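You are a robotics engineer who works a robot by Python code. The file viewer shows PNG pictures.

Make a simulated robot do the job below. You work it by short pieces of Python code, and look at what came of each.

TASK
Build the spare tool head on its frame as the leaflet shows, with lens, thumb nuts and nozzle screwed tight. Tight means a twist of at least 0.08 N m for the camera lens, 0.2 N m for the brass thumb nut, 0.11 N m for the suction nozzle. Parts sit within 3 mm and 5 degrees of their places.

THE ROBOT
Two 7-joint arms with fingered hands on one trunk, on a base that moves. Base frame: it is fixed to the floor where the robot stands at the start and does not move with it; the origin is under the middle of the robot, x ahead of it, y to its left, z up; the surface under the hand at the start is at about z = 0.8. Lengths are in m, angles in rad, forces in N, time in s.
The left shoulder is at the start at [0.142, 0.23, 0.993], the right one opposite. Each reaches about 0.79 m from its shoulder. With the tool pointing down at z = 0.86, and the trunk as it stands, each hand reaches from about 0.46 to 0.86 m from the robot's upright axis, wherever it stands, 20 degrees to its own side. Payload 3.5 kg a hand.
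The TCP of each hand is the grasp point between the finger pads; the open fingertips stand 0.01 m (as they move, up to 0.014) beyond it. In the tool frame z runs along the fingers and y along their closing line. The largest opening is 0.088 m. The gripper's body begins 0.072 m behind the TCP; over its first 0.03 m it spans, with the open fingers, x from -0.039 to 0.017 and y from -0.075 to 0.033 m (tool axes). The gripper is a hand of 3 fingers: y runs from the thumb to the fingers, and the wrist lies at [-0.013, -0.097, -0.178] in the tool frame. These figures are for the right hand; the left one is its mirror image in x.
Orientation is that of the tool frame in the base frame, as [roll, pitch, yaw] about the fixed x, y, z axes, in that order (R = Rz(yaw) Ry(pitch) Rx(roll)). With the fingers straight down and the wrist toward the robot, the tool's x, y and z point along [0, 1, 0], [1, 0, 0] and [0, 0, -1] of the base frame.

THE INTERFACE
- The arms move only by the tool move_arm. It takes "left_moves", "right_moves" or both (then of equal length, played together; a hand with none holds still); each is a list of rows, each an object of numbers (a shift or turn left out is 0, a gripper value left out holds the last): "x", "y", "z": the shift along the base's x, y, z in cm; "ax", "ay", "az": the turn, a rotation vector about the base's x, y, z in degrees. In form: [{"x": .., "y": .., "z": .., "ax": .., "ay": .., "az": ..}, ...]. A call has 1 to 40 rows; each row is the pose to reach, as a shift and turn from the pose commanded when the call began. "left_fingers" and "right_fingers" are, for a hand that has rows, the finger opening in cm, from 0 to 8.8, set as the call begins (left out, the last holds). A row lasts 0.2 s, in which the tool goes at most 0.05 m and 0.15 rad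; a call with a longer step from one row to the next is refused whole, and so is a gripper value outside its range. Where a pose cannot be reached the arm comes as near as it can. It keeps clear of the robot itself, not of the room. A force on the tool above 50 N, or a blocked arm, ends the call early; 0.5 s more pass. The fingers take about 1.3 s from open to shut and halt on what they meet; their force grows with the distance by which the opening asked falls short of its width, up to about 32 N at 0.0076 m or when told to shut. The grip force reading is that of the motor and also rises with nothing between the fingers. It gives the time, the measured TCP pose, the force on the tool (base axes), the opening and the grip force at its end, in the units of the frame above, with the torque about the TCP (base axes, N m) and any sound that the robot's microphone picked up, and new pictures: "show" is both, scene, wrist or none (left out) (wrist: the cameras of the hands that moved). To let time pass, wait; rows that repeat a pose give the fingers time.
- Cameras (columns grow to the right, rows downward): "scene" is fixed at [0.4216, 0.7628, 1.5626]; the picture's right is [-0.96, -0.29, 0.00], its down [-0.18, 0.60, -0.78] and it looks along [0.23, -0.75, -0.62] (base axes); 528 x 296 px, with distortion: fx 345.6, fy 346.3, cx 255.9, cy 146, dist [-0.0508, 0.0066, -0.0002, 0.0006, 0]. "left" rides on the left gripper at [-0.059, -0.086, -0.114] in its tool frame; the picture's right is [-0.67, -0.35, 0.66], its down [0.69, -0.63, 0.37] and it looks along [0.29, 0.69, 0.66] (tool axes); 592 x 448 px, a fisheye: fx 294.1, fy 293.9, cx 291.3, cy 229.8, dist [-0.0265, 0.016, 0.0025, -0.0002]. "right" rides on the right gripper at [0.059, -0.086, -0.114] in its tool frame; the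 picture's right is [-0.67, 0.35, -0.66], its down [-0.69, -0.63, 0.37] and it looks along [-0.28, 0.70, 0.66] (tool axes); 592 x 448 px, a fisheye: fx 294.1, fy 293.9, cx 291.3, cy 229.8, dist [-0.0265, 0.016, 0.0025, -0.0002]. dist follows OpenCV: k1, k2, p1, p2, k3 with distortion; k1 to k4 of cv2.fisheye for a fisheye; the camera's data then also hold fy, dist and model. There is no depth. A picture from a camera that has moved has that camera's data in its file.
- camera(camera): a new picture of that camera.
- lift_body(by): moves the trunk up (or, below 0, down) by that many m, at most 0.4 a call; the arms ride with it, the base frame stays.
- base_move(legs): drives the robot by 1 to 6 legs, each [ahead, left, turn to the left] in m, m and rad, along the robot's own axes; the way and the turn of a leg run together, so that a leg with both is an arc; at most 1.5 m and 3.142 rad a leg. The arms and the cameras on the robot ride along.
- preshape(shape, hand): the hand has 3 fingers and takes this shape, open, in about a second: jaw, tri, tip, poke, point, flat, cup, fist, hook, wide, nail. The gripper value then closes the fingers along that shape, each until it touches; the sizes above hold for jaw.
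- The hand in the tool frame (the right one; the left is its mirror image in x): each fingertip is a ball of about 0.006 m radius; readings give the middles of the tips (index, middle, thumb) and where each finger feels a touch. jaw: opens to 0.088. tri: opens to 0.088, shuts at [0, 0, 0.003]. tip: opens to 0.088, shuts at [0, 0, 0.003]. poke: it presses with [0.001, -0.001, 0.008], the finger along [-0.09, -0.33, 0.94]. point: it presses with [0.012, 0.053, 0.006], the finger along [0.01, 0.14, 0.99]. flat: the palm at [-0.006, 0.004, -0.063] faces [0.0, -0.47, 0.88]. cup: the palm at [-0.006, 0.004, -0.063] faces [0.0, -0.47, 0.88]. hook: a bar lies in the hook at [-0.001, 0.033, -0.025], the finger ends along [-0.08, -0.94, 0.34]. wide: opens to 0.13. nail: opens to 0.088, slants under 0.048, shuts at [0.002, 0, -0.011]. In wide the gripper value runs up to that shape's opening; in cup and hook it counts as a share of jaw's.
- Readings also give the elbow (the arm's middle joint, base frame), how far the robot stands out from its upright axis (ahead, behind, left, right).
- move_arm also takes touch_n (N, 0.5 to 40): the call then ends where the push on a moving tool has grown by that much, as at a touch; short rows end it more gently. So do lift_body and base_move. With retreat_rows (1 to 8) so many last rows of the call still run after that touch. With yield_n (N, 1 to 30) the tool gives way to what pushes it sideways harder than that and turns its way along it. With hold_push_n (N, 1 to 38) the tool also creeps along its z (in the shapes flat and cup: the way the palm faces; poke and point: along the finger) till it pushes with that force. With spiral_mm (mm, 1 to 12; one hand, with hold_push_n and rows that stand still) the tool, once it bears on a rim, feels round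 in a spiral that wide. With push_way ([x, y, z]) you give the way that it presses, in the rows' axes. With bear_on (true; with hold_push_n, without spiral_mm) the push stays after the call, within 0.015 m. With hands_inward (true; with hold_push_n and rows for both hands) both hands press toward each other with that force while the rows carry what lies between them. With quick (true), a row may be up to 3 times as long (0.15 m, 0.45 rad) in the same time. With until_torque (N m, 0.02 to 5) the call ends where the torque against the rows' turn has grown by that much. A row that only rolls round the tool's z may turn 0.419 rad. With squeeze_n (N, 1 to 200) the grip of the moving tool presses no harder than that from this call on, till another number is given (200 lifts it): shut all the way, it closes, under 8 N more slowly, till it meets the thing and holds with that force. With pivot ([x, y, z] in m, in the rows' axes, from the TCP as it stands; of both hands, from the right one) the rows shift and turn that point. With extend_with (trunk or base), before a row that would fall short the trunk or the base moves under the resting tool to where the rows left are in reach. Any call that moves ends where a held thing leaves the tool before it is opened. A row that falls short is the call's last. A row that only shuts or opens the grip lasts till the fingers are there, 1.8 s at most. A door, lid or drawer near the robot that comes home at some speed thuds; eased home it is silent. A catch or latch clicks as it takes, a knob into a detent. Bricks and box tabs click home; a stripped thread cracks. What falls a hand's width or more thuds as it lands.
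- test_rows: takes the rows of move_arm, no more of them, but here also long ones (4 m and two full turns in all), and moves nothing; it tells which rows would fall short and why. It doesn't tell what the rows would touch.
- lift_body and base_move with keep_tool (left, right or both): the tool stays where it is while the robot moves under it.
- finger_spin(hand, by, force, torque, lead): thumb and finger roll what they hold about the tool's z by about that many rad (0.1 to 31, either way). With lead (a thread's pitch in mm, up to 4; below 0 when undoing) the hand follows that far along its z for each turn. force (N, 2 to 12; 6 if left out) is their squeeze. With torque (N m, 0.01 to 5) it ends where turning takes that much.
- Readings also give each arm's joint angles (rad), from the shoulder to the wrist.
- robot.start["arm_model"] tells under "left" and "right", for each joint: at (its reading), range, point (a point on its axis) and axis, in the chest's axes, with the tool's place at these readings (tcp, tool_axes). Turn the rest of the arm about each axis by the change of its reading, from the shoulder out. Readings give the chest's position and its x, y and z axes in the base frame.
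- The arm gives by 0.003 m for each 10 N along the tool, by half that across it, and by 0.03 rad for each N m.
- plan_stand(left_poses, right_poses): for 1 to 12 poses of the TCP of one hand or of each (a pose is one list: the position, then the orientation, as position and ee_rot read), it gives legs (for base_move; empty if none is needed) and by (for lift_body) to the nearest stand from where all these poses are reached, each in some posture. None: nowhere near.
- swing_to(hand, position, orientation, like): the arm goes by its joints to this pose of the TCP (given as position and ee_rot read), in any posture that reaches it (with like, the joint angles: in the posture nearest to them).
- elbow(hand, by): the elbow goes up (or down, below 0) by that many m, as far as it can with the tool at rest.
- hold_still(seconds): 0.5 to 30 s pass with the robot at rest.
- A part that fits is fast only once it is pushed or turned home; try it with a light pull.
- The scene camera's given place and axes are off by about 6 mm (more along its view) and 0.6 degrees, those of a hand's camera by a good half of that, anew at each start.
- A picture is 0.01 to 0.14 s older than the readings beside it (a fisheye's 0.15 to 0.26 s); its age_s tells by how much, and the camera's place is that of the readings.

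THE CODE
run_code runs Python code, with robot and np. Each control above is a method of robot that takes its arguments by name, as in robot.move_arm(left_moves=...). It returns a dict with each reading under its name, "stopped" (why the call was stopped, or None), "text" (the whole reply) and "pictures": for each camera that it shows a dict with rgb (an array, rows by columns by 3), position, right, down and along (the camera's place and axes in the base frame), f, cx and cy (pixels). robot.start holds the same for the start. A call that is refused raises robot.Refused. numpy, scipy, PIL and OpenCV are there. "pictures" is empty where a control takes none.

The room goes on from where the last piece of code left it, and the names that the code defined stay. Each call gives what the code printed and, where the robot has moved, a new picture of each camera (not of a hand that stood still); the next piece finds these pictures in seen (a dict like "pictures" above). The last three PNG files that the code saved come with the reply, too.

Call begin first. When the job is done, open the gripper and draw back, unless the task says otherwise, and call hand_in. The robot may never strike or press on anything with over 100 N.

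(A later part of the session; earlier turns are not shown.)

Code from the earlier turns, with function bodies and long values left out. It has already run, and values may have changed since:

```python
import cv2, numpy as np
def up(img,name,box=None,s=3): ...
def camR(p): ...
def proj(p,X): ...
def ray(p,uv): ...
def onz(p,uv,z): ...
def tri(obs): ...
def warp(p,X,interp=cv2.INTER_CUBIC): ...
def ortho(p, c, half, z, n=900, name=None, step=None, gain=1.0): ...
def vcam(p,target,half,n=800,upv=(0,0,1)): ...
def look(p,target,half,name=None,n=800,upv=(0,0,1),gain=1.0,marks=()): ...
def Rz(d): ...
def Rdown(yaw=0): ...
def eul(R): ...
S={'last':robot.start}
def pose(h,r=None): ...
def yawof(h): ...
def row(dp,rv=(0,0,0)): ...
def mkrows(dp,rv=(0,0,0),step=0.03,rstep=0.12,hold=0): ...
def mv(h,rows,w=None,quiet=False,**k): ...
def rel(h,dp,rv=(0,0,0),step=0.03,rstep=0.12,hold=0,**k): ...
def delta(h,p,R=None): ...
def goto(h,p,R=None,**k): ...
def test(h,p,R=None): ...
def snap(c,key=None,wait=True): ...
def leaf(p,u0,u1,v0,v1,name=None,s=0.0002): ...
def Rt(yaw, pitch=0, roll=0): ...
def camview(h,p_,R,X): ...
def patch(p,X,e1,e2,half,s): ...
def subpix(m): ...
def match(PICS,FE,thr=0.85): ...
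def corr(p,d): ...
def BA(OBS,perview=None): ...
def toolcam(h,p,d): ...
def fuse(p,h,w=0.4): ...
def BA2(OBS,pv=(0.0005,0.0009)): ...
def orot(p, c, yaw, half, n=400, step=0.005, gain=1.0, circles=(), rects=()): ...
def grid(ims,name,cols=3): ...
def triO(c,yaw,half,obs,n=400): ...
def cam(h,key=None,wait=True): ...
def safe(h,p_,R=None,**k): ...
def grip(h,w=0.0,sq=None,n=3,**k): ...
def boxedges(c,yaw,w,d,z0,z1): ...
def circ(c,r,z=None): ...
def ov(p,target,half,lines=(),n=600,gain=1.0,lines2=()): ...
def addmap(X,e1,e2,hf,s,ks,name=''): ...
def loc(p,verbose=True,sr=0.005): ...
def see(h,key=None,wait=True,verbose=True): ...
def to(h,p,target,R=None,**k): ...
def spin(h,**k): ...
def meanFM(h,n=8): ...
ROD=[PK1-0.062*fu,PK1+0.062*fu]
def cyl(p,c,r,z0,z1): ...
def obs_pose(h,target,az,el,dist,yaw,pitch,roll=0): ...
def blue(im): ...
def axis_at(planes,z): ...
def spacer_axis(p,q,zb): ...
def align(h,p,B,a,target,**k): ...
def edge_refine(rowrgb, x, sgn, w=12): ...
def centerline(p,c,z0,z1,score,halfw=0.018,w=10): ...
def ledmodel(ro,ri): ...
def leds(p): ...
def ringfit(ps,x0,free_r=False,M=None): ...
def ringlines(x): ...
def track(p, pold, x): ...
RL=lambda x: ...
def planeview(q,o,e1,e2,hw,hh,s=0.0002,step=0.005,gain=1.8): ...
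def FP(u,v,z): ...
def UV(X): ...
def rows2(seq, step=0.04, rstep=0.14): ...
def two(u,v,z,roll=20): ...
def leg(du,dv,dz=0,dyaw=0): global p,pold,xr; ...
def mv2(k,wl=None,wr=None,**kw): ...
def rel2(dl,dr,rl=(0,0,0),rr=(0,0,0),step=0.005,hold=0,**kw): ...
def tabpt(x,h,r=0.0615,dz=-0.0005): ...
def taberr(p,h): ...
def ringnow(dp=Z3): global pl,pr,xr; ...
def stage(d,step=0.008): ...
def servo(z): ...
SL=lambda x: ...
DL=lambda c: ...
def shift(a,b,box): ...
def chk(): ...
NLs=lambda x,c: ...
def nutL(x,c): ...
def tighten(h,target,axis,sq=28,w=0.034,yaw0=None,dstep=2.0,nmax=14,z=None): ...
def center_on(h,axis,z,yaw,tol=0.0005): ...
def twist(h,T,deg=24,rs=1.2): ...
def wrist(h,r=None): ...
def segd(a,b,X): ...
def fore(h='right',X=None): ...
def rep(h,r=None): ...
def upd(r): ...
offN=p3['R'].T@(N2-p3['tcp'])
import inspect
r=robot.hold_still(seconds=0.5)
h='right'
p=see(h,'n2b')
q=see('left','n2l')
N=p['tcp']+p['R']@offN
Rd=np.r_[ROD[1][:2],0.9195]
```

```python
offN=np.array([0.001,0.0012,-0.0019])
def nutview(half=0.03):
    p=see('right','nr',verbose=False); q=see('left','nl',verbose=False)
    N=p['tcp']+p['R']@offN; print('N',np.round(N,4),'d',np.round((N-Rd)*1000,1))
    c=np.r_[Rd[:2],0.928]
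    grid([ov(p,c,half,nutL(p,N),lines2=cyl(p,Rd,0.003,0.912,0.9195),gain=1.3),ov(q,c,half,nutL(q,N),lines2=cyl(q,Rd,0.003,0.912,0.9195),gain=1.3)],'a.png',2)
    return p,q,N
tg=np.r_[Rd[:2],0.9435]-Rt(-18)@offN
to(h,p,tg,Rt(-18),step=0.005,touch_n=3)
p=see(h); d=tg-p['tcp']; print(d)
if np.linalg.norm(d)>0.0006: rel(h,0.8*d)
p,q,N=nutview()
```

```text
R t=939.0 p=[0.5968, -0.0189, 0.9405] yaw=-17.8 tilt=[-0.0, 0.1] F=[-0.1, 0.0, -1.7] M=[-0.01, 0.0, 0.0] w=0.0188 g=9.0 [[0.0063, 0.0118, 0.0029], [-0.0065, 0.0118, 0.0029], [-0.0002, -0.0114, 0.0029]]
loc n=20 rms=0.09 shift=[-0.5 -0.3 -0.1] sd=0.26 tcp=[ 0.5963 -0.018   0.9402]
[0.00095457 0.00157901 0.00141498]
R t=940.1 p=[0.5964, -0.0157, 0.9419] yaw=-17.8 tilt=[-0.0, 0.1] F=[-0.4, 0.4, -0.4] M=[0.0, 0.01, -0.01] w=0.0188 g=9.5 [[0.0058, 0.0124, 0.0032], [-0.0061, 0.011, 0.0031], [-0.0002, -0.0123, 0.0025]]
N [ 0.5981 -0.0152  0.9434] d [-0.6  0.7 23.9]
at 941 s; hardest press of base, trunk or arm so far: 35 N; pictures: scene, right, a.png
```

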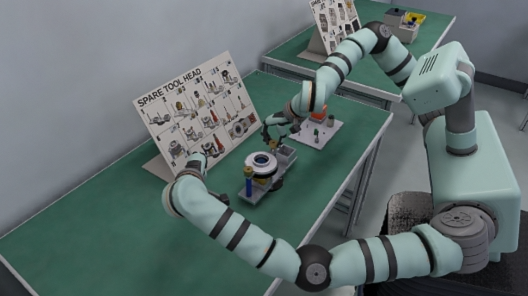

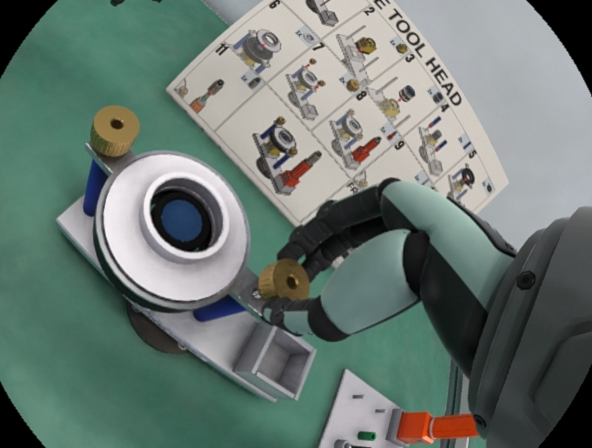

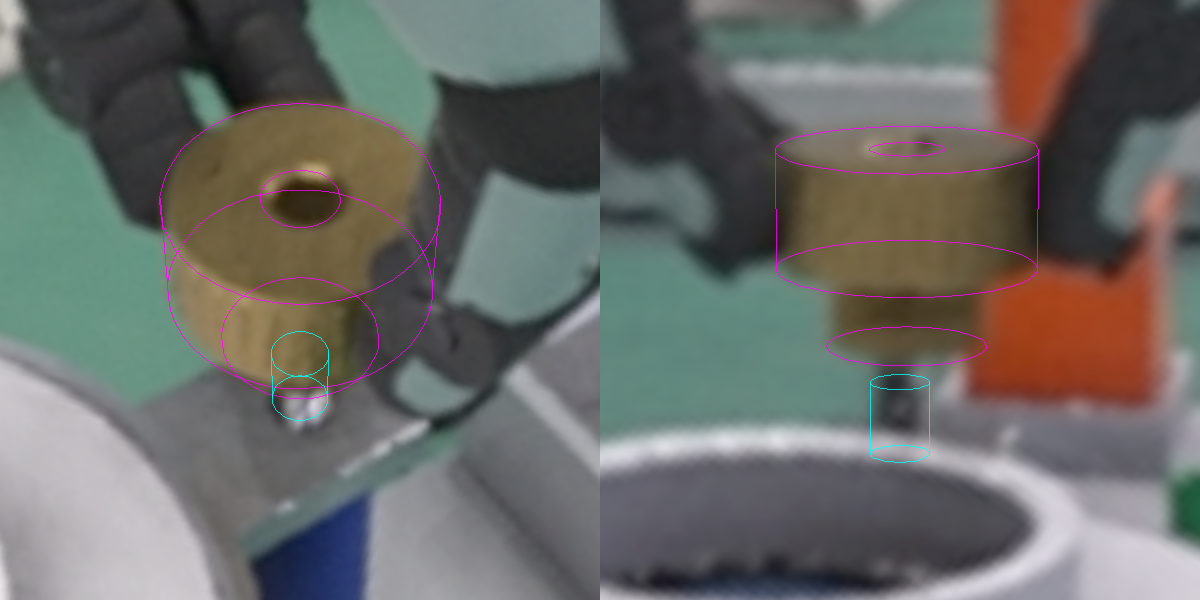

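```python
rel(h,[0.0006,-0.0005,0])
r=rel(h,[0,0,-0.010],step=0.001,touch_n=3)
print(meanFM(h,2))
p,q,N=nutview()
```

```text
R t=941.4 p=[0.5969, -0.0158, 0.9426] yaw=-17.8 tilt=[-0.0, 0.1] F=[-0.2, 0.3, -0.2] M=[0.01, 0.0, -0.02] w=0.0188 g=8.3 [[0.0065, 0.0121, 0.0033], [-0.0057, 0.0113, 0.0024], [-0.0005, -0.0118, 0.0031]]
R t=943.9 p=[0.596, -0.0173, 0.9347] yaw=-17.8 tilt=[-0.0, 0.1] F=[0.7, 1.0, -0.2] M=[0.01, -0.01, 0.02] w=0.0189 g=9.0 [[0.0056, 0.0133, 0.0036], [-0.0045, 0.0113, 0.0027], [0.0016, -0.0123, 0.0028]] stopped in row 10 (right hand): TOUCH
(array([1.08, 0.73, 0.24]), array([ 0.   , -0.03 ,  0.005]))
N [ 0.5983 -0.0162  0.9371] d [-0.3 -0.3 17.6]
at 946 s; hardest press of base, trunk or arm so far: 35 N; pictures: scene, right, a.png
```

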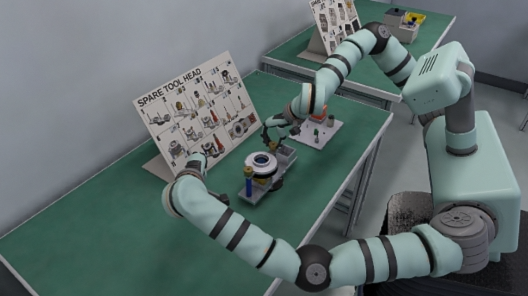

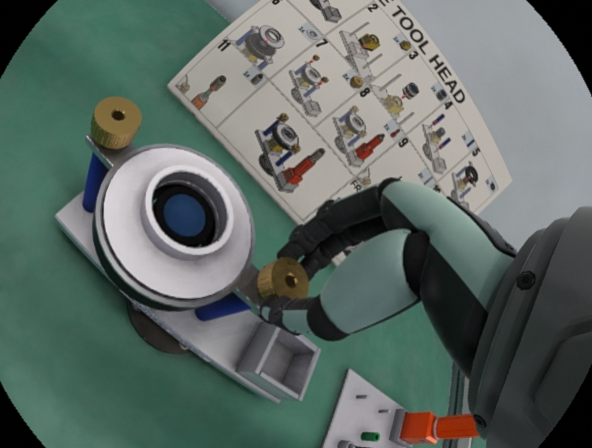

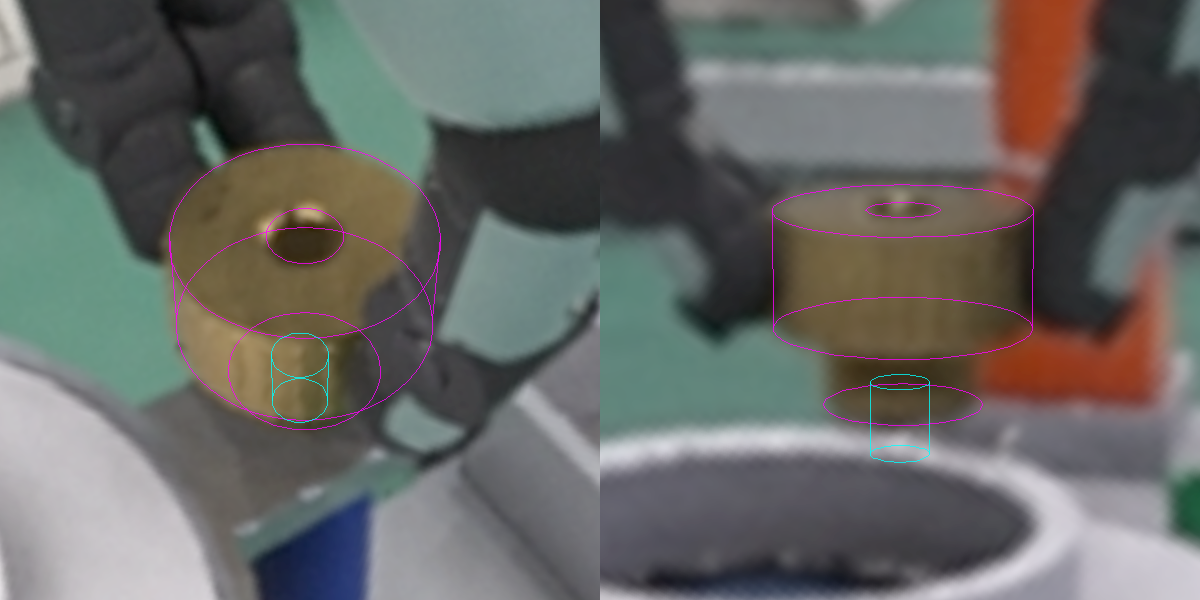

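```python
print(test(h,pose(h)[0],Rt(-18-60)))
pv=(p['R']@offN).tolist()
r=rel(h,[0,0,0],[0,0,np.radians(-55)],rstep=np.radians(3),hold_push_n=3,pivot=pv)
print(meanFM(h,2)); fore(h)
p,q,N=nutview()
```

```text
every row is in reach
right fingertips at the last pose, as now bent (base frame): [[0.608, -0.031, 0.932], [0.594, -0.033, 0.932], [0.595, -0.001, 0.932]]
R t=950.1 p=[0.5966, -0.0154, 0.9348] yaw=-73.0 tilt=[-0.1, 0.0] F=[-3.0, 0.5, 3.2] M=[0.01, 0.03, 0.02] w=0.0192 g=8.3 [[0.0048, 0.0122, 0.0028], [-0.0054, 0.0121, 0.0028], [0.001, -0.0135, 0.0027]]
(array([-2.61,  0.72,  2.25]), array([0.025, 0.02 , 0.03 ]))
  forearm axis to tip 0.3613 [-0.154  0.244  0.218] elbow [0.3572, -0.1318, 1.1855]
N [ 0.5984 -0.0159  0.9367] d [-0.3 -0.  17.2]
at 952 s; hardest press of base, trunk or arm so far: 35 N; pictures: scene, right, a.png
```

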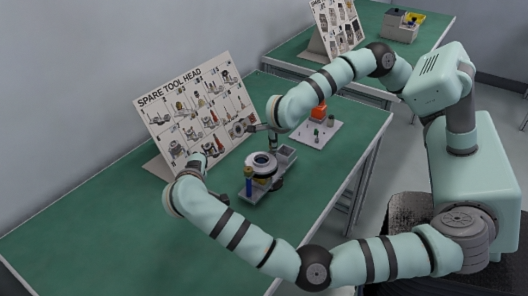

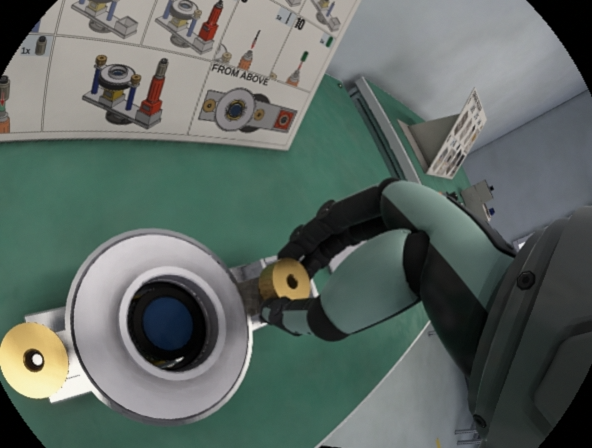

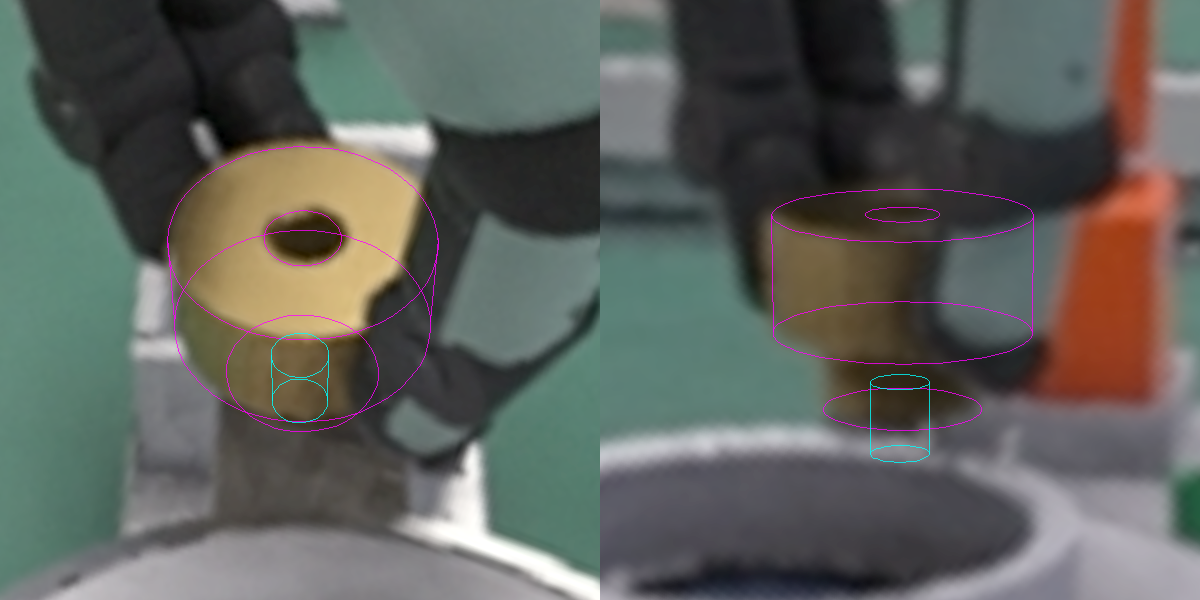

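```python
rel(h,[-0.0003,0,0.0005])
grip(h,0.034,n=4)
rel(h,[0,0,0],[0,0,np.radians(55)],rstep=np.radians(6),touch_n=4)
upd(robot.preshape(shape='tip',hand=h)); rep(h)
p=center_on(h,Rd,0.9345,-18)
q=see('left',verbose=False); N=np.r_[Rd[:2],0.937]; c=np.r_[Rd[:2],0.928]
grid([ov(p,c,0.03,nutL(p,N),gain=1.3),ov(q,c,0.03,nutL(q,N),gain=1.3)],'a.png',2)
```

```text
R t=952.8 p=[0.5963, -0.0151, 0.935] yaw=-72.9 tilt=[-0.1, 0.0] F=[-1.7, -1.0, 0.5] M=[0.02, -0.02, 0.01] w=0.0193 g=8.6 [[0.0062, 0.0136, 0.0027], [-0.0049, 0.0119, 0.0027], [0.0002, -0.0121, 0.003]]
R t=954.5 p=[0.597, -0.015, 0.9346] yaw=-72.9 tilt=[-0.1, 0.0] F=[-0.44, -0.18, 0.49] M=[-0.01, 0.0, 0.0] w=0.0333 g=0.1 
R t=957.0 p=[0.5964, -0.0157, 0.9323] yaw=-18.0 tilt=[0.1, -0.1] F=[-0.3, -0.6, 0.4] M=[0.01, -0.01, 0.01] w=0.0334 g=0.1 
R t=957.9 p=[0.595, -0.0138, 0.9353] yaw=-18.0 tilt=[0.1, -0.1] F=[0.3, 0.6, 1.2] M=[-0.02, 0.03, -0.01] w=0.0779 g=0.1 
R t=959.6 p=[0.5979, -0.0162, 0.9345] yaw=-17.5 tilt=[0.2, 0.1] F=[0.2, 0.4, -0.7] M=[-0.01, 0.0, 0.03] w=0.0770 g=0.0 
centred [ 0.2 -0.5  0. ]
at 965 s; hardest press of base, trunk or arm so far: 35 N; pictures: scene, right, a.png
```

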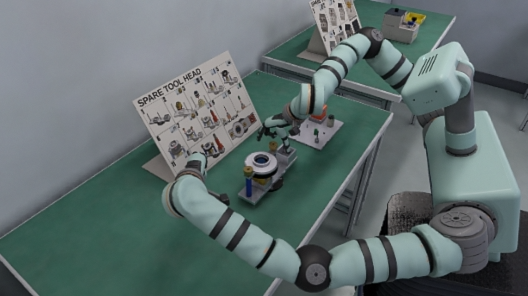

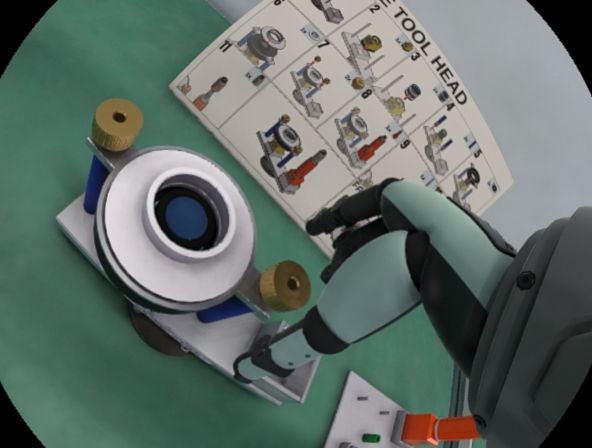

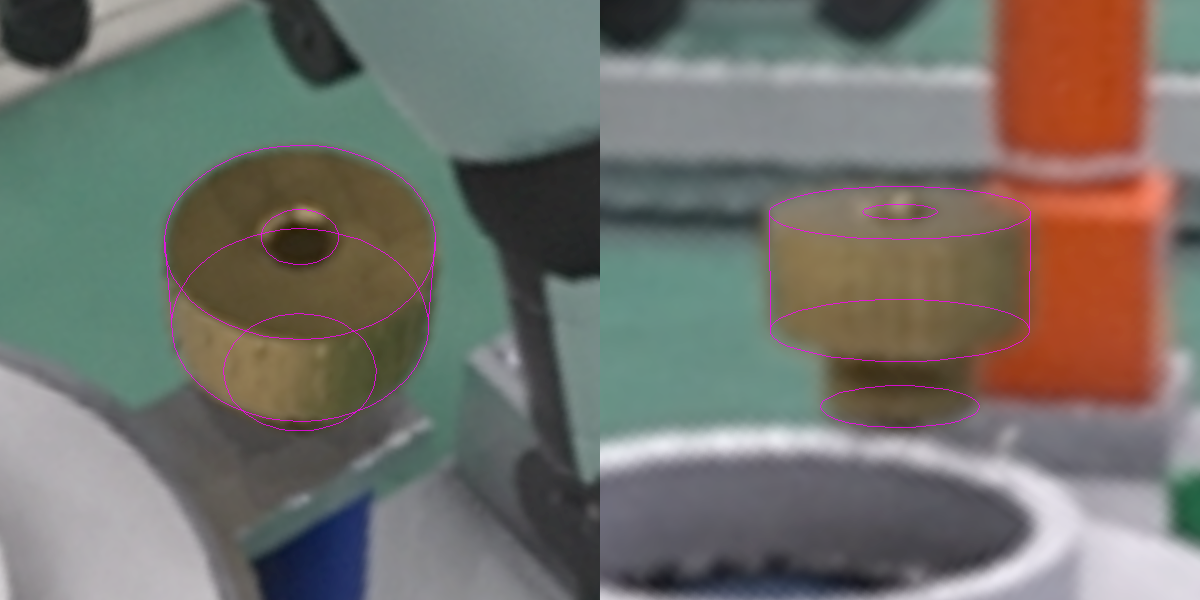

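```python
def nutcheck(z):
    p=see(h,verbose=False); q=see('left',verbose=False); N=np.r_[Rd[:2],z]; c=np.r_[Rd[:2],0.926]
    print('tcp-axis',np.round((p['tcp']-N)*1000,1))
    grid([ov(p,c,0.03,nutL(p,N),gain=1.3),ov(q,c,0.03,nutL(q,N),gain=1.3)],'a.png',2)
    return p,q
r=spin(h,by=6.3,force=6,lead=1.3)
p,q=nutcheck(0.9355)
```

```text
R t=991.3 p=[0.5979, -0.0156, 0.9317] yaw=-17.5 tilt=[0.0, 0.1] F=[0.27, -0.09, 0.02] M=[0.01, 0.02, 0.01] w=0.0264 g=0.1  fingers rolled: 6.301 strokes: 10
tcp-axis [-0.4  0.2 -2.1]
at 992 s; hardest press of base, trunk or arm so far: 35 N; pictures: scene, right, a.png
```

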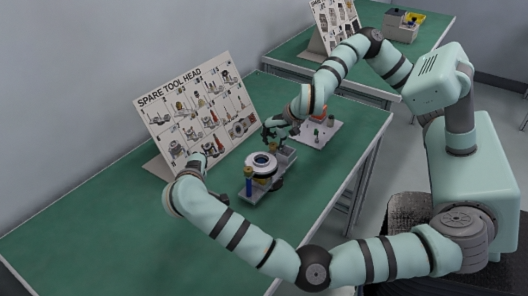

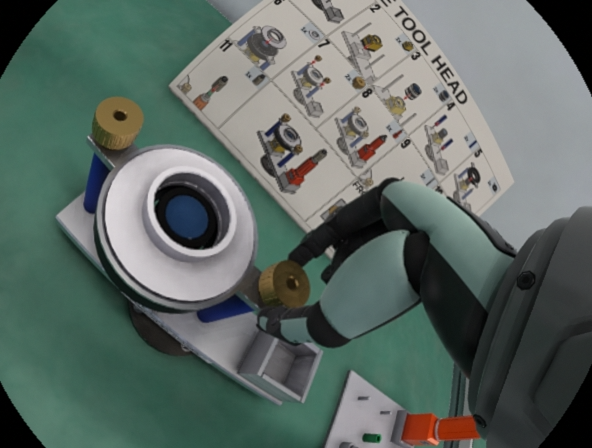

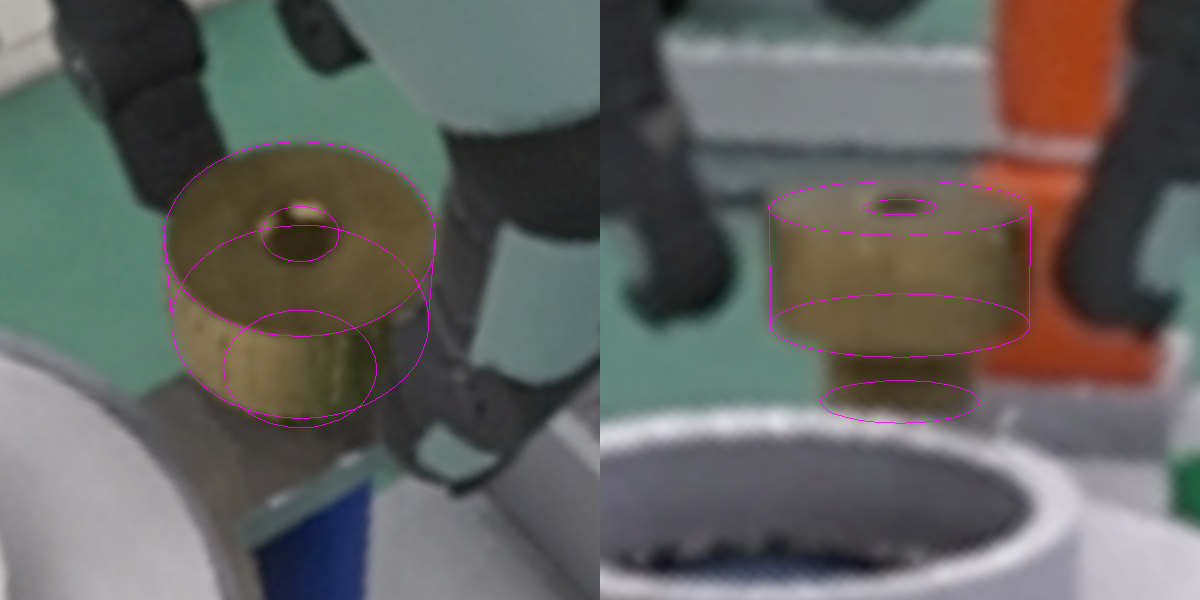

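```python
r=spin(h,by=6.3,force=6,lead=1.3)
p,q=nutcheck(0.934)
r=spin(h,by=6.3,force=6,lead=1.3)
p,q=nutcheck(0.9325)
```

```text
R t=1016.8 p=[0.5993, -0.0169, 0.9321] yaw=-17.5 tilt=[0.0, 0.1] F=[0.78, -0.34, 0.21] M=[-0.01, -0.03, 0.01] w=0.0210 g=0.1  fingers rolled: 6.318 strokes: 11
tcp-axis [ 0.2 -0.2 -1.7]
R t=1040.6 p=[0.5995, -0.0148, 0.9307] yaw=-17.6 tilt=[0.1, 0.0] F=[-0.22, -0.27, 0.07] M=[-0.02, 0.02, 0.01] w=0.0250 g=0.1  fingers rolled: 6.283 strokes: 10
tcp-axis [-0.   0.1 -2.1]
at 1042 s; hardest press of base, trunk or arm so far: 35 N; pictures: scene, a.png
```

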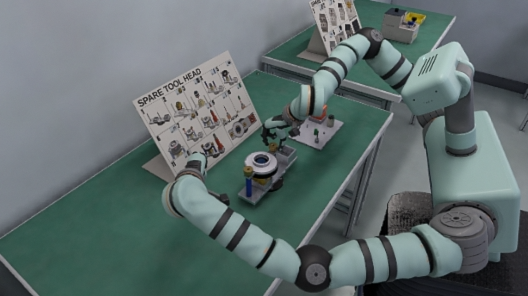

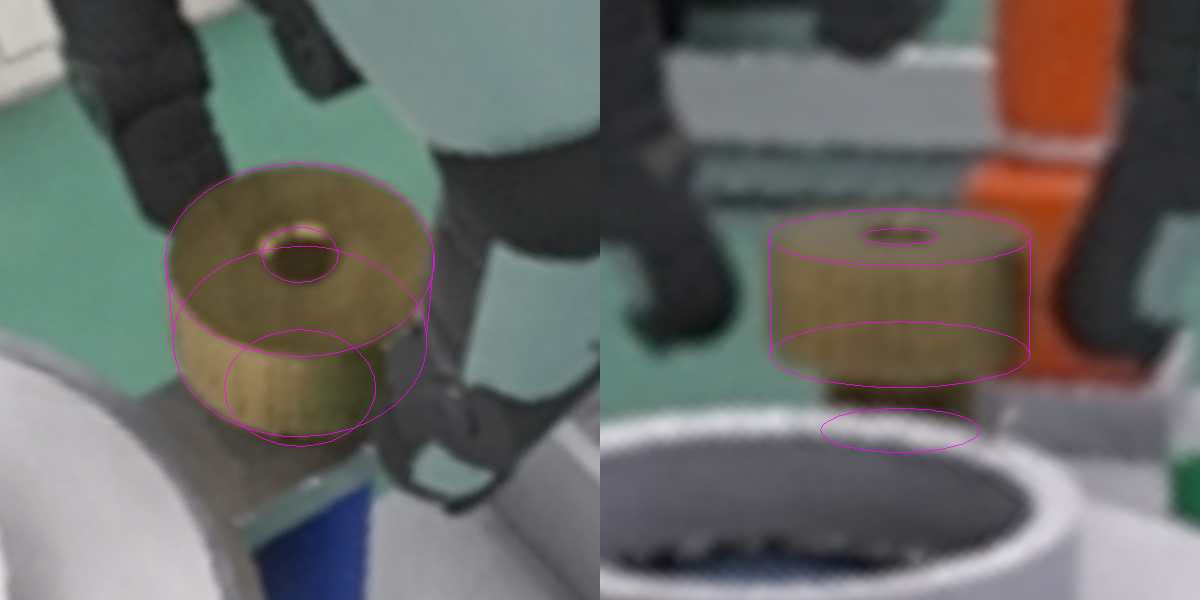

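```python
r=spin(h,by=4.0,force=6,lead=1.0,torque=0.04)
p,q=nutcheck(0.932)
```

```text
R t=1052.6 p=[0.5996, -0.0148, 0.9306] yaw=-17.6 tilt=[0.1, 0.0] F=[0.52, -0.63, -0.09] M=[0.0, -0.02, 0.02] w=0.0262 g=0.3  fingers rolled: 2.67 strokes: 4 stopped: the twist at the wrist rose to the torque asked for
tcp-axis [-0.   0.1 -1.5]
at 1054 s; hardest press of base, trunk or arm so far: 35 N; pictures: scene, right, a.png
```

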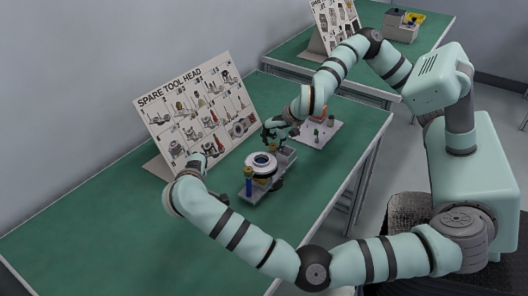

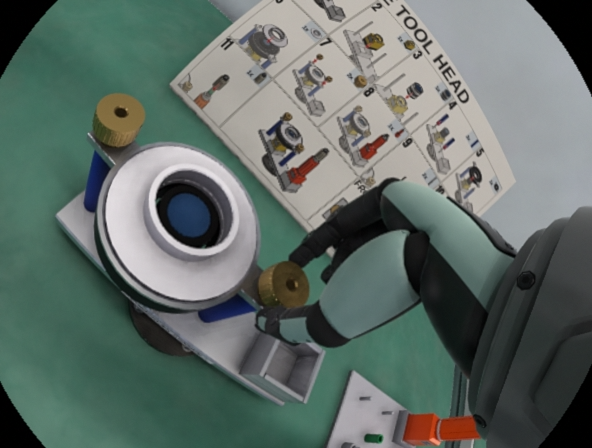

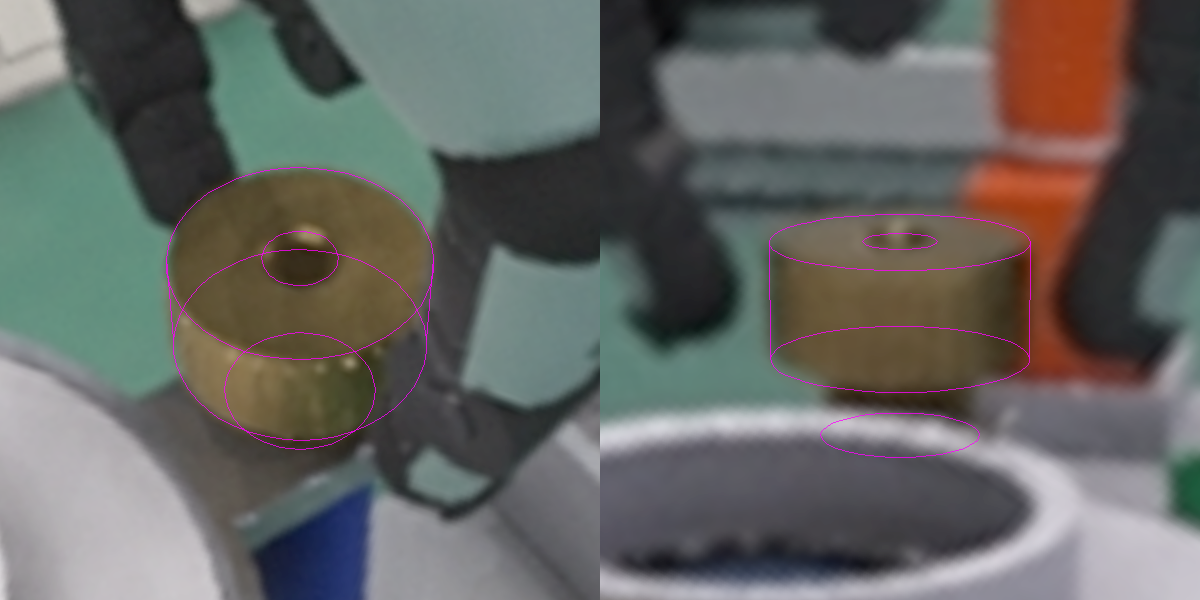

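```python
upd(robot.preshape(shape='tri',hand=h)); rep(h)
grip(h,0.04,n=3)
p=center_on(h,Rd,0.9295,-8)
print('bias',meanFM(h,4))
grip(h,0.0,sq=18,n=5)
print('gripped',meanFM(h,4),S['last']['right_fingertips'])
```

```text
R t=1054.5 p=[0.5979, -0.0144, 0.9303] yaw=-17.6 tilt=[0.0, -0.1] F=[-0.2, 0.7, 0.6] M=[0.0, 0.0, -0.01] w=0.0790 g=0.1 
R t=1056.4 p=[0.5986, -0.0146, 0.9306] yaw=-17.6 tilt=[0.1, 0.0] F=[-0.16, -0.03, 0.09] M=[0.02, 0.01, 0.0] w=0.0399 g=0.0 
R t=1057.7 p=[0.5984, -0.0155, 0.9298] yaw=-8.3 tilt=[-0.2, -0.2] F=[-0.2, 1.0, 0.2] M=[0.01, 0.02, 0.02] w=0.0399 g=0.0 
centred [ 0.  -0.3  0.5]
bias (array([-0.19,  0.09, -0.09]), array([-0.01 ,  0.015, -0.005]))
R t=1063.5 p=[0.5978, -0.015, 0.9291] yaw=-8.3 tilt=[-0.2, -0.1] F=[0.22, 0.14, 0.07] M=[-0.03, -0.04, 0.01] w=0.0206 g=12.0 [[0.0071, 0.0112, 0.0026], [-0.0068, 0.011, 0.0031], [0.0, -0.0129, 0.0019]]
gripped (array([-0.28,  0.57,  0.05]), array([-0.012,  0.012,  0.028])) [[0.007, 0.0141, 0.0034], [-0.0083, 0.0139, 0.0027], [0.0002, -0.0174, 0.0015]]
at 1066 s; hardest press of base, trunk or arm so far: 35 N; pictures: scene, right
```

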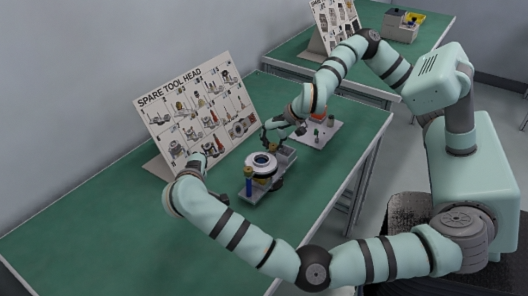

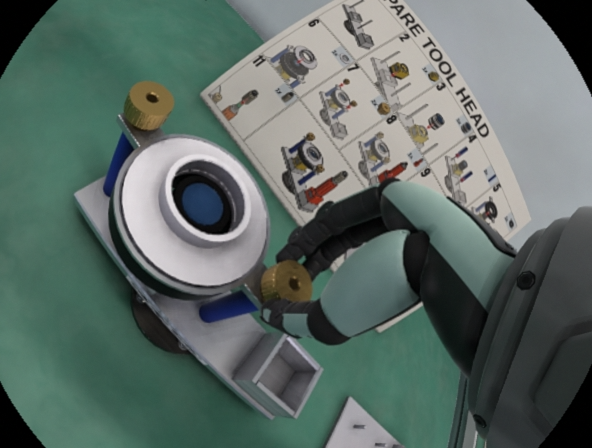

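```python
print(S['last']['right_grasp_force'])
r=twist(h,0.26,deg=24)
print(S['last']['right_grasp_force'])
```

```text
12.4
R t=1069.9 p=[0.598, -0.0154, 0.9296] yaw=-31.7 tilt=[-0.2, -0.1] F=[-1.2, 0.6, 0.0] M=[0.01, 0.01, 0.07] w=0.0175 g=17.9 [[0.0039, 0.0113, 0.0025], [-0.0061, 0.0109, 0.0028], [0.0007, -0.0139, 0.0026]]
  held [-2.72  0.02 -0.16] [0.01  0.013 0.087] [[0.0045, 0.0106, 0.0034], [-0.0059, 0.0111, 0.0027], [0.0007, -0.0136, 0.002]] [[0.007, 0.0141, 0.0034], [-0.007, 0.0143, 0.0035], [0.0002, -0.0174, 0.0015]]
18.1
at 1071 s; hardest press of base, trunk or arm so far: 35 N; pictures: scene, right
```

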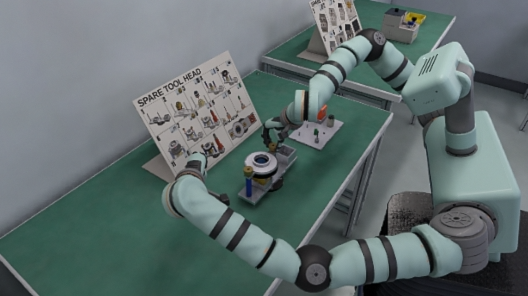

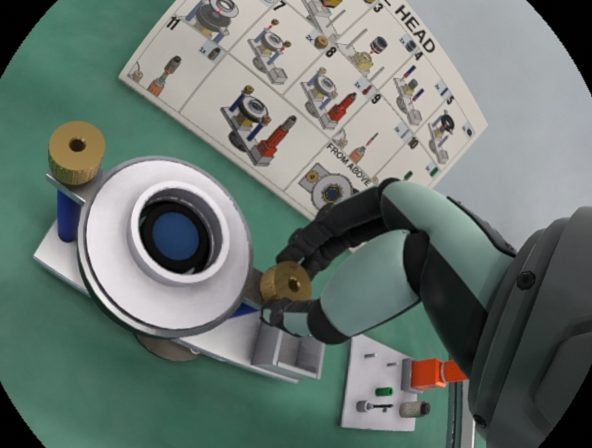

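```python
def stroke(h,axis,z,yaw,T,sq=18,wopen=0.036,deg=24):
    grip(h,wopen,n=4)
    p=see(h,verbose=False); to(h,p,np.r_[axis[:2],z],Rt(yaw),rstep=0.08,touch_n=4)
    p=center_on(h,axis,z,yaw)
    grip(h,0.0,sq=sq,n=8)
    print(' gripped',meanFM(h,3),S['last'][h+'_grasp_force'])
    return twist(h,T,deg=deg)
r=stroke(h,Rd,0.9295,-8,0.26,deg=28)
```

```text
R t=1073.2 p=[0.5996, -0.015, 0.9296] yaw=-32.1 tilt=[-0.2, 0.1] F=[-0.74, -0.02, -0.59] M=[0.0, 0.04, -0.02] w=0.0353 g=0.1 
R t=1075.4 p=[0.5981, -0.0157, 0.9288] yaw=-7.6 tilt=[0.3, -0.1] F=[0.0, 0.2, 0.2] M=[0.01, -0.03, 0.0] w=0.0353 g=0.1 
R t=1076.4 p=[0.5986, -0.0152, 0.9283] yaw=-7.7 tilt=[0.3, -0.1] F=[0.6, 0.1, 0.9] M=[0.0, 0.01, 0.04] w=0.0353 g=0.0 
centred [-0.6 -0.1 -0.5]
R t=1081.9 p=[0.5994, -0.0155, 0.9298] yaw=-7.7 tilt=[0.3, -0.0] F=[-0.04, 0.61, 0.12] M=[0.02, -0.02, 0.02] w=0.0176 g=12.7 [[0.0056, 0.0102, 0.0045], [-0.0073, 0.0106, 0.0022], [0.0002, -0.0135, 0.0019]]
 gripped (array([-0.28,  1.22, -0.  ]), array([0.   , 0.013, 0.02 ])) 13.1
R t=1088.5 p=[0.5995, -0.0164, 0.9296] yaw=-35.9 tilt=[-0.0, 0.3] F=[-1.3, -1.4, -0.5] M=[-0.04, 0.01, 0.12] w=0.0155 g=17.5 [[0.0061, 0.0103, 0.0034], [-0.0059, 0.0106, 0.0032], [0.0011, -0.0138, 0.0017]]
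  held [-0.37 -1.18 -0.06] [-0.01   0.     0.127] [[0.0068, 0.0104, 0.0039], [-0.0062, 0.0111, 0.003], [0.0018, -0.0145, 0.0017]] [[0.0083, 0.0125, 0.0043], [-0.0064, 0.014, 0.0031], [0.0003, -0.0181, 0.0031]]
at 1090 s; hardest press of base, trunk or arm so far: 35 N; pictures: scene, right
```

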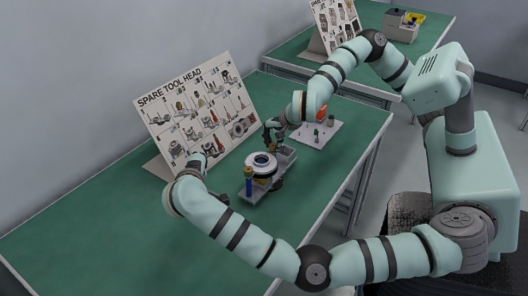

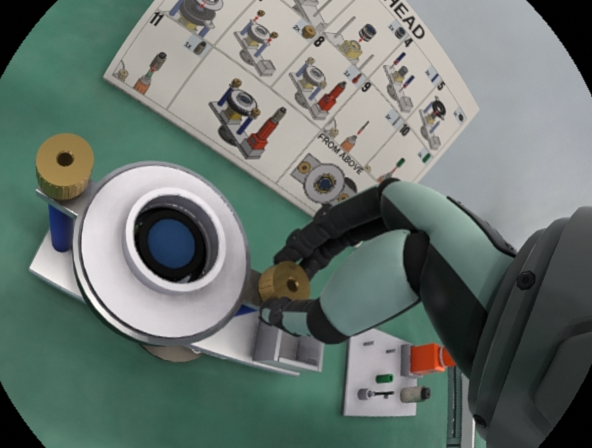

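```python
r=stroke(h,Rd,0.9295,-5,0.26,deg=32)
```

```text
R t=1091.9 p=[0.5996, -0.0159, 0.9299] yaw=-36.0 tilt=[-0.1, 0.2] F=[-0.02, -0.4, -0.38] M=[0.03, -0.01, -0.01] w=0.0352 g=0.0 
R t=1094.2 p=[0.5982, -0.0172, 0.929] yaw=-5.1 tilt=[0.2, 0.1] F=[-0.1, 0.4, 0.3] M=[-0.02, 0.01, -0.01] w=0.0352 g=0.1 
R t=1095.2 p=[0.599, -0.0155, 0.9295] yaw=-4.8 tilt=[0.2, 0.1] F=[0.2, 0.2, 0.3] M=[-0.02, 0.0, 0.0] w=0.0352 g=0.0 
centred [-0.6 -0.2  0. ]
R t=1098.1 p=[0.5989, -0.0153, 0.9295] yaw=-4.9 tilt=[0.2, 0.1] F=[-0.02, 0.25, 0.23] M=[-0.02, -0.01, -0.07] w=0.0165 g=12.7 [[0.0063, 0.0105, 0.004], [-0.0059, 0.0092, 0.0026], [-0.0004, -0.0144, 0.0032]]
 gripped (array([-0.33,  0.82, -0.11]), array([ 0.01,  0.  , -0.  ])) 12.6
R t=1105.7 p=[0.5975, -0.0154, 0.9297] yaw=-36.3 tilt=[-0.2, -0.2] F=[-2.1, -1.9, 1.7] M=[0.0, -0.02, 0.16] w=0.0156 g=18.5 [[0.0064, 0.0104, 0.0029], [-0.0065, 0.0108, 0.0028], [-0.0001, -0.0134, 0.0022]]
  held [-1.25 -2.24  1.43] [ 0.023 -0.02   0.177] [[0.0074, 0.0092, 0.0027], [-0.0061, 0.0107, 0.0027], [0.0003, -0.0127, 0.0016]] [[0.0074, 0.0135, 0.0031], [-0.0074, 0.0144, 0.0022], [-0.0007, -0.0169, 0.0019]]
at 1107 s; hardest press of base, trunk or arm so far: 35 N; pictures: scene
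```

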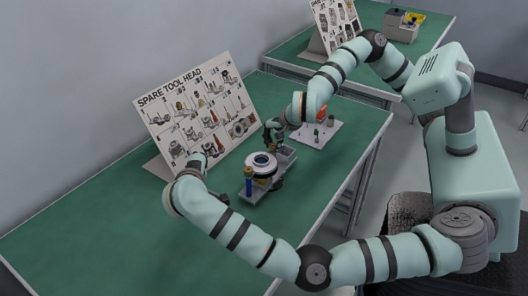

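```python
r=stroke(h,Rd,0.9295,-5,0.26,deg=32)
```

```text
R t=1109.1 p=[0.5991, -0.0142, 0.9283] yaw=-36.8 tilt=[-0.2, -0.0] F=[-0.45, -0.66, 0.64] M=[-0.02, -0.01, 0.03] w=0.0360 g=0.0 
R t=1111.5 p=[0.5985, -0.0165, 0.9318] yaw=-5.1 tilt=[-0.0, -0.3] F=[0.2, 0.6, -0.2] M=[0.0, -0.01, 0.01] w=0.0360 g=0.0 
R t=1112.7 p=[0.5993, -0.0147, 0.9296] yaw=-5.3 tilt=[0.4, 0.1] F=[0.8, 0.5, -0.1] M=[0.03, 0.01, 0.0] w=0.0360 g=0.1 
centred [-0.   0.1  0.2]
R t=1116.0 p=[0.5991, -0.0146, 0.9294] yaw=-5.2 tilt=[0.3, -0.1] F=[-0.36, 0.15, -0.01] M=[0.01, -0.02, -0.02] w=0.0155 g=18.0 [[0.0064, 0.01, 0.0041], [-0.0067, 0.0112, 0.0035], [0.0005, -0.0134, 0.0022]]
 gripped (array([-1.05,  0.36, -0.  ]), array([-0.003, -0.017, -0.03 ])) 17.6
R t=1126.4 p=[0.6002, -0.0134, 0.9296] yaw=-36.9 tilt=[0.3, 0.2] F=[4.4, 6.2, 0.6] M=[0.0, -0.03, 0.2] w=0.0155 g=17.9 [[0.0047, 0.0099, 0.0039], [-0.0056, 0.0119, 0.0035], [-0.0008, -0.0128, 0.0022]]
  held [4.02 5.19 0.11] [ 0.017 -0.03   0.183] [[0.0066, 0.0094, 0.0034], [-0.0059, 0.012, 0.0028], [-0.0004, -0.0134, 0.0029]] [[0.008, 0.0124, 0.0034], [-0.0065, 0.0149, 0.0033], [0.0002, -0.0175, 0.0028]]
at 1128 s; hardest press of base, trunk or arm so far: 35 N; pictures: scene
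```

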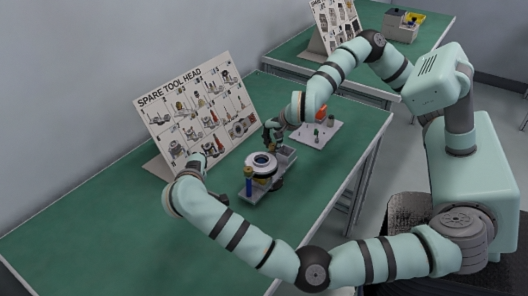

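```python
Nt=np.r_[Rd[:2],0.932]
def topimg(p): 
    im=orot(p,Nt,-18,0.016,400,step=0).astype(float); m=im[120:280,120:280].mean()
    return np.clip((im-m*0.7)/(m*0.6)*255*0.6+40,0,255).astype(np.uint8)
grip(h,0.036,n=4)
p=see(h,verbose=False); to(h,p,np.r_[Rd[:2],0.9295],Rt(-5),rstep=0.08,touch_n=4)
pa=center_on(h,Rd,0.9295,-5); qa=see('left',verbose=False)
grip(h,0.0,sq=18,n=8); print(meanFM(h,3),S['last']['right_grasp_force'])
for i in range(4):
    r=twist(h,0.26,deg=8)
    if r['stopped']: break
grip(h,0.036,n=4)
p=see(h,verbose=False); to(h,p,np.r_[Rd[:2],0.9295],Rt(-5),rstep=0.08,touch_n=4)
pb=center_on(h,Rd,0.9295,-5); qb=see('left',verbose=False)
grid([topimg(pa),topimg(pb),ov(qa,Nt-[0,0,0.006],0.016,n=400,gain=1.5),ov(qb,Nt-[0,0,0.006],0.016,n=400,gain=1.5)],'a.png',2)
```

```text
R t=1130.7 p=[0.6002, -0.0137, 0.9296] yaw=-37.2 tilt=[0.1, 0.3] F=[0.48, 0.77, -0.4] M=[0.01, -0.06, -0.01] w=0.0348 g=0.1 
R t=1133.2 p=[0.5979, -0.0189, 0.9297] yaw=-5.0 tilt=[0.2, -0.2] F=[-0.4, 0.5, 0.2] M=[-0.01, 0.01, 0.0] w=0.0348 g=0.1 
R t=1134.4 p=[0.5979, -0.0149, 0.9281] yaw=-5.0 tilt=[-0.1, 0.2] F=[-0.3, -1.3, -0.2] M=[0.01, 0.0, -0.02] w=0.0348 g=0.0 
centred [-0.1 -0.1  0.4]
R t=1138.0 p=[0.5976, -0.0144, 0.9278] yaw=-4.9 tilt=[-0.1, 0.2] F=[-0.13, 1.08, 0.03] M=[0.01, 0.01, 0.02] w=0.0169 g=17.6 [[0.0054, 0.0113, 0.0035], [-0.006, 0.0108, 0.0033], [-0.0008, -0.0129, 0.0023]]
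(array([-1.54,  2.24,  0.1 ]), array([0.01 , 0.007, 0.01 ])) 18.1
R t=1141.2 p=[0.5986, -0.014, 0.9283] yaw=-12.6 tilt=[-0.0, -0.0] F=[0.2, 2.9, 0.0] M=[0.04, 0.0, 0.08] w=0.0172 g=18.1 [[0.0063, 0.0108, 0.0034], [-0.007, 0.0114, 0.0028], [-0.0015, -0.0124, 0.0025]]
  held [ 1.07  2.27 -0.13] [0.003 0.    0.093] [[0.0062, 0.0109, 0.0027], [-0.0068, 0.011, 0.003], [-0.0012, -0.013, 0.0025]] [[0.0078, 0.0142, 0.003], [-0.0084, 0.0144, 0.0026], [-0.0008, -0.0177, 0.0025]]
R t=1144.3 p=[0.5987, -0.014, 0.9283] yaw=-20.4 tilt=[-0.2, -0.0] F=[0.5, 1.4, -1.0] M=[0.01, 0.02, 0.2] w=0.0165 g=17.9 [[0.0058, 0.0118, 0.0027], [-0.0069, 0.0109, 0.0027], [-0.0022, -0.0124, 0.0028]]
  held [1.07 0.96 0.04] [-0.01  -0.023  0.173] [[0.0067, 0.0102, 0.0027], [-0.006, 0.0112, 0.0032], [-0.0008, -0.0131, 0.0025]] [[0.0087, 0.0133, 0.0027], [-0.0069, 0.0149, 0.0028], [-0.0009, -0.0168, 0.0027]]
R t=1147.4 p=[0.6036, -0.0139, 0.9275] yaw=-28.8 tilt=[0.2, -0.2] F=[8.6, 5.1, 0.0] M=[-0.03, 0.01, 0.05] w=0.0153 g=18.0 [[0.0051, 0.008, 0.0034], [-0.0075, 0.0098, 0.003], [0.0092, -0.0056, -0.0006]]
  held [ 9.37  6.78 -0.15] [-0.02  -0.02   0.013] [[0.0048, 0.0082, 0.003], [-0.0072, 0.0103, 0.0037], [0.0094, -0.0058, -0.0013]] [[0.0054, 0.0113, 0.0031], [-0.0075, 0.0127, 0.0032], [0.0115, -0.0088, -0.0005]]
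R t=1150.6 p=[0.6023, -0.0122, 0.929] yaw=-37.0 tilt=[-0.1, -0.1] F=[11.7, 8.8, 0.0] M=[-0.07, 0.02, 0.05] w=0.0145 g=18.4 [[0.0039, 0.0069, 0.0017], [-0.0074, 0.0116, 0.0031], [0.0071, -0.0071, -0.0023]]
  held [11.63  9.54  0.03] [-0.08   0.003  0.073] [[0.004, 0.0071, 0.0018], [-0.0068, 0.0117, 0.0031], [0.0067, -0.0073, -0.0031]] [[0.0054, 0.0093, 0.0018], [-0.0075, 0.0139, 0.0028], [0.0112, -0.0065, -0.001]]
R t=1154.1 p=[0.6006, -0.014, 0.9293] yaw=-37.0 tilt=[0.0, 0.0] F=[2.72, 1.95, -0.46] M=[0.01, -0.02, 0.04] w=0.0373 g=0.1 
R t=1156.5 p=[0.5973, -0.0176, 0.9306] yaw=-4.9 tilt=[0.1, 0.3] F=[0.4, -0.1, 0.0] M=[0.0, 0.01, 0.02] w=0.0373 g=0.0 
R t=1157.6 p=[0.5986, -0.0156, 0.9267] yaw=-5.0 tilt=[-0.2, -0.3] F=[-0.7, 0.2, -0.4] M=[-0.01, 0.01, -0.01] w=0.0373 g=0.1 
centred [ 0.3  0.2 -0.2]
at 1160 s; hardest press of base, trunk or arm so far: 35 N; pictures: scene, right, a.png
```

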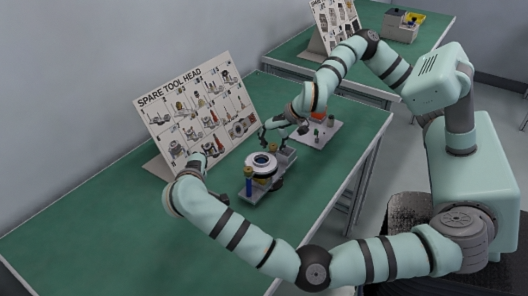

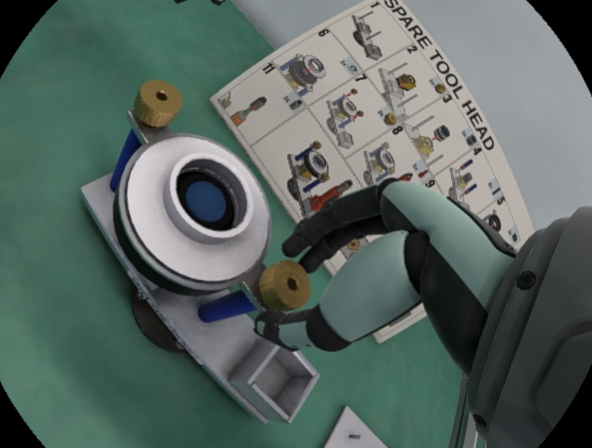

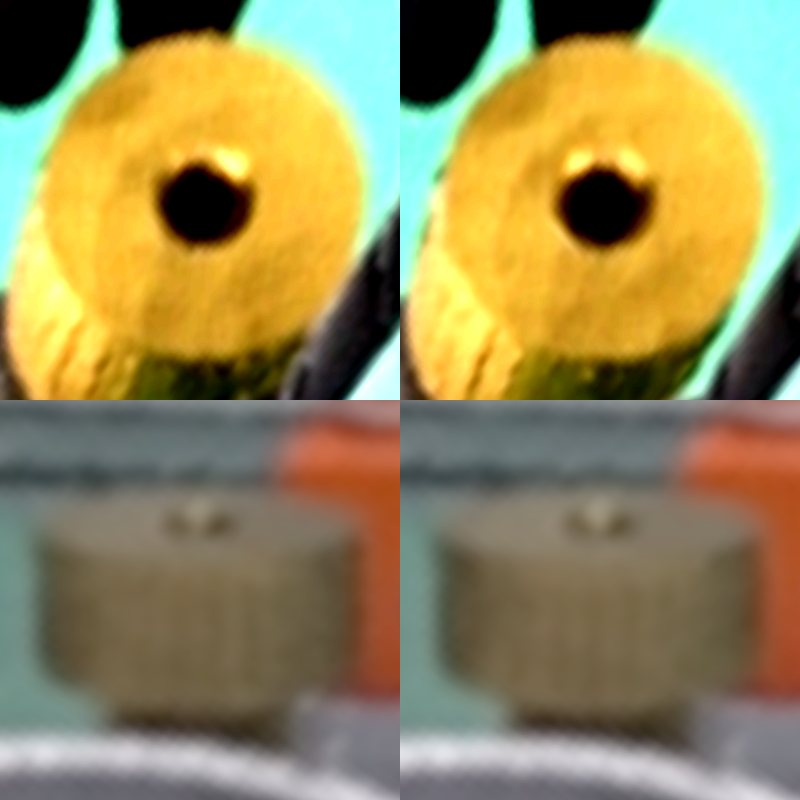

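```python
rel('right',[0,0,0.07],step=0.015)
safe('right',[0.60,-0.25,1.02],Rt(-5),step=0.025); fore('right')
rel('left',[0,0,0.05],step=0.02)
print(test('left',[Rd[0],Rd[1],0.9295],Rt(-8)))
print(test('left',[Rd[0],Rd[1],0.9295],Rt(-40)))
```

```text
R t=1161.2 p=[0.5963, -0.0138, 0.9999] yaw=-5.0 tilt=[-0.1, -0.3] F=[-0.1, -1.1, -0.4] M=[-0.01, 0.01, -0.03] w=0.0373 g=0.0 
R t=1164.0 p=[0.6015, -0.2535, 1.02] yaw=-4.8 tilt=[-0.0, 0.3] F=[-0.1, 0.1, 0.2] M=[0.02, -0.02, 0.0] w=0.0373 g=0.1 
  forearm axis to tip 0.2299 [-0.093  0.039  0.207] elbow [0.2941, -0.45, 1.1405]
L t=1165.8 p=[0.7392, 0.1656, 1.0008] yaw=-69.8 tilt=[-31.1, -11.3] F=[0.3, 0.8, 0.0] M=[-0.03, 0.01, 0.0] w=0.0220 g=0.0 
every row is in reach
left fingertips at the last pose, as now bent (base frame): [[0.614, -0.025, 0.927], [0.616, -0.011, 0.927], [0.582, -0.013, 0.928]]
every row is in reach
left fingertips at the last pose, as now bent (base frame): [[0.607, -0.031, 0.927], [0.616, -0.02, 0.927], [0.586, -0.004, 0.928]]
at 1166 s; hardest press of base, trunk or arm so far: 35 N; pictures: scene, right, left
```

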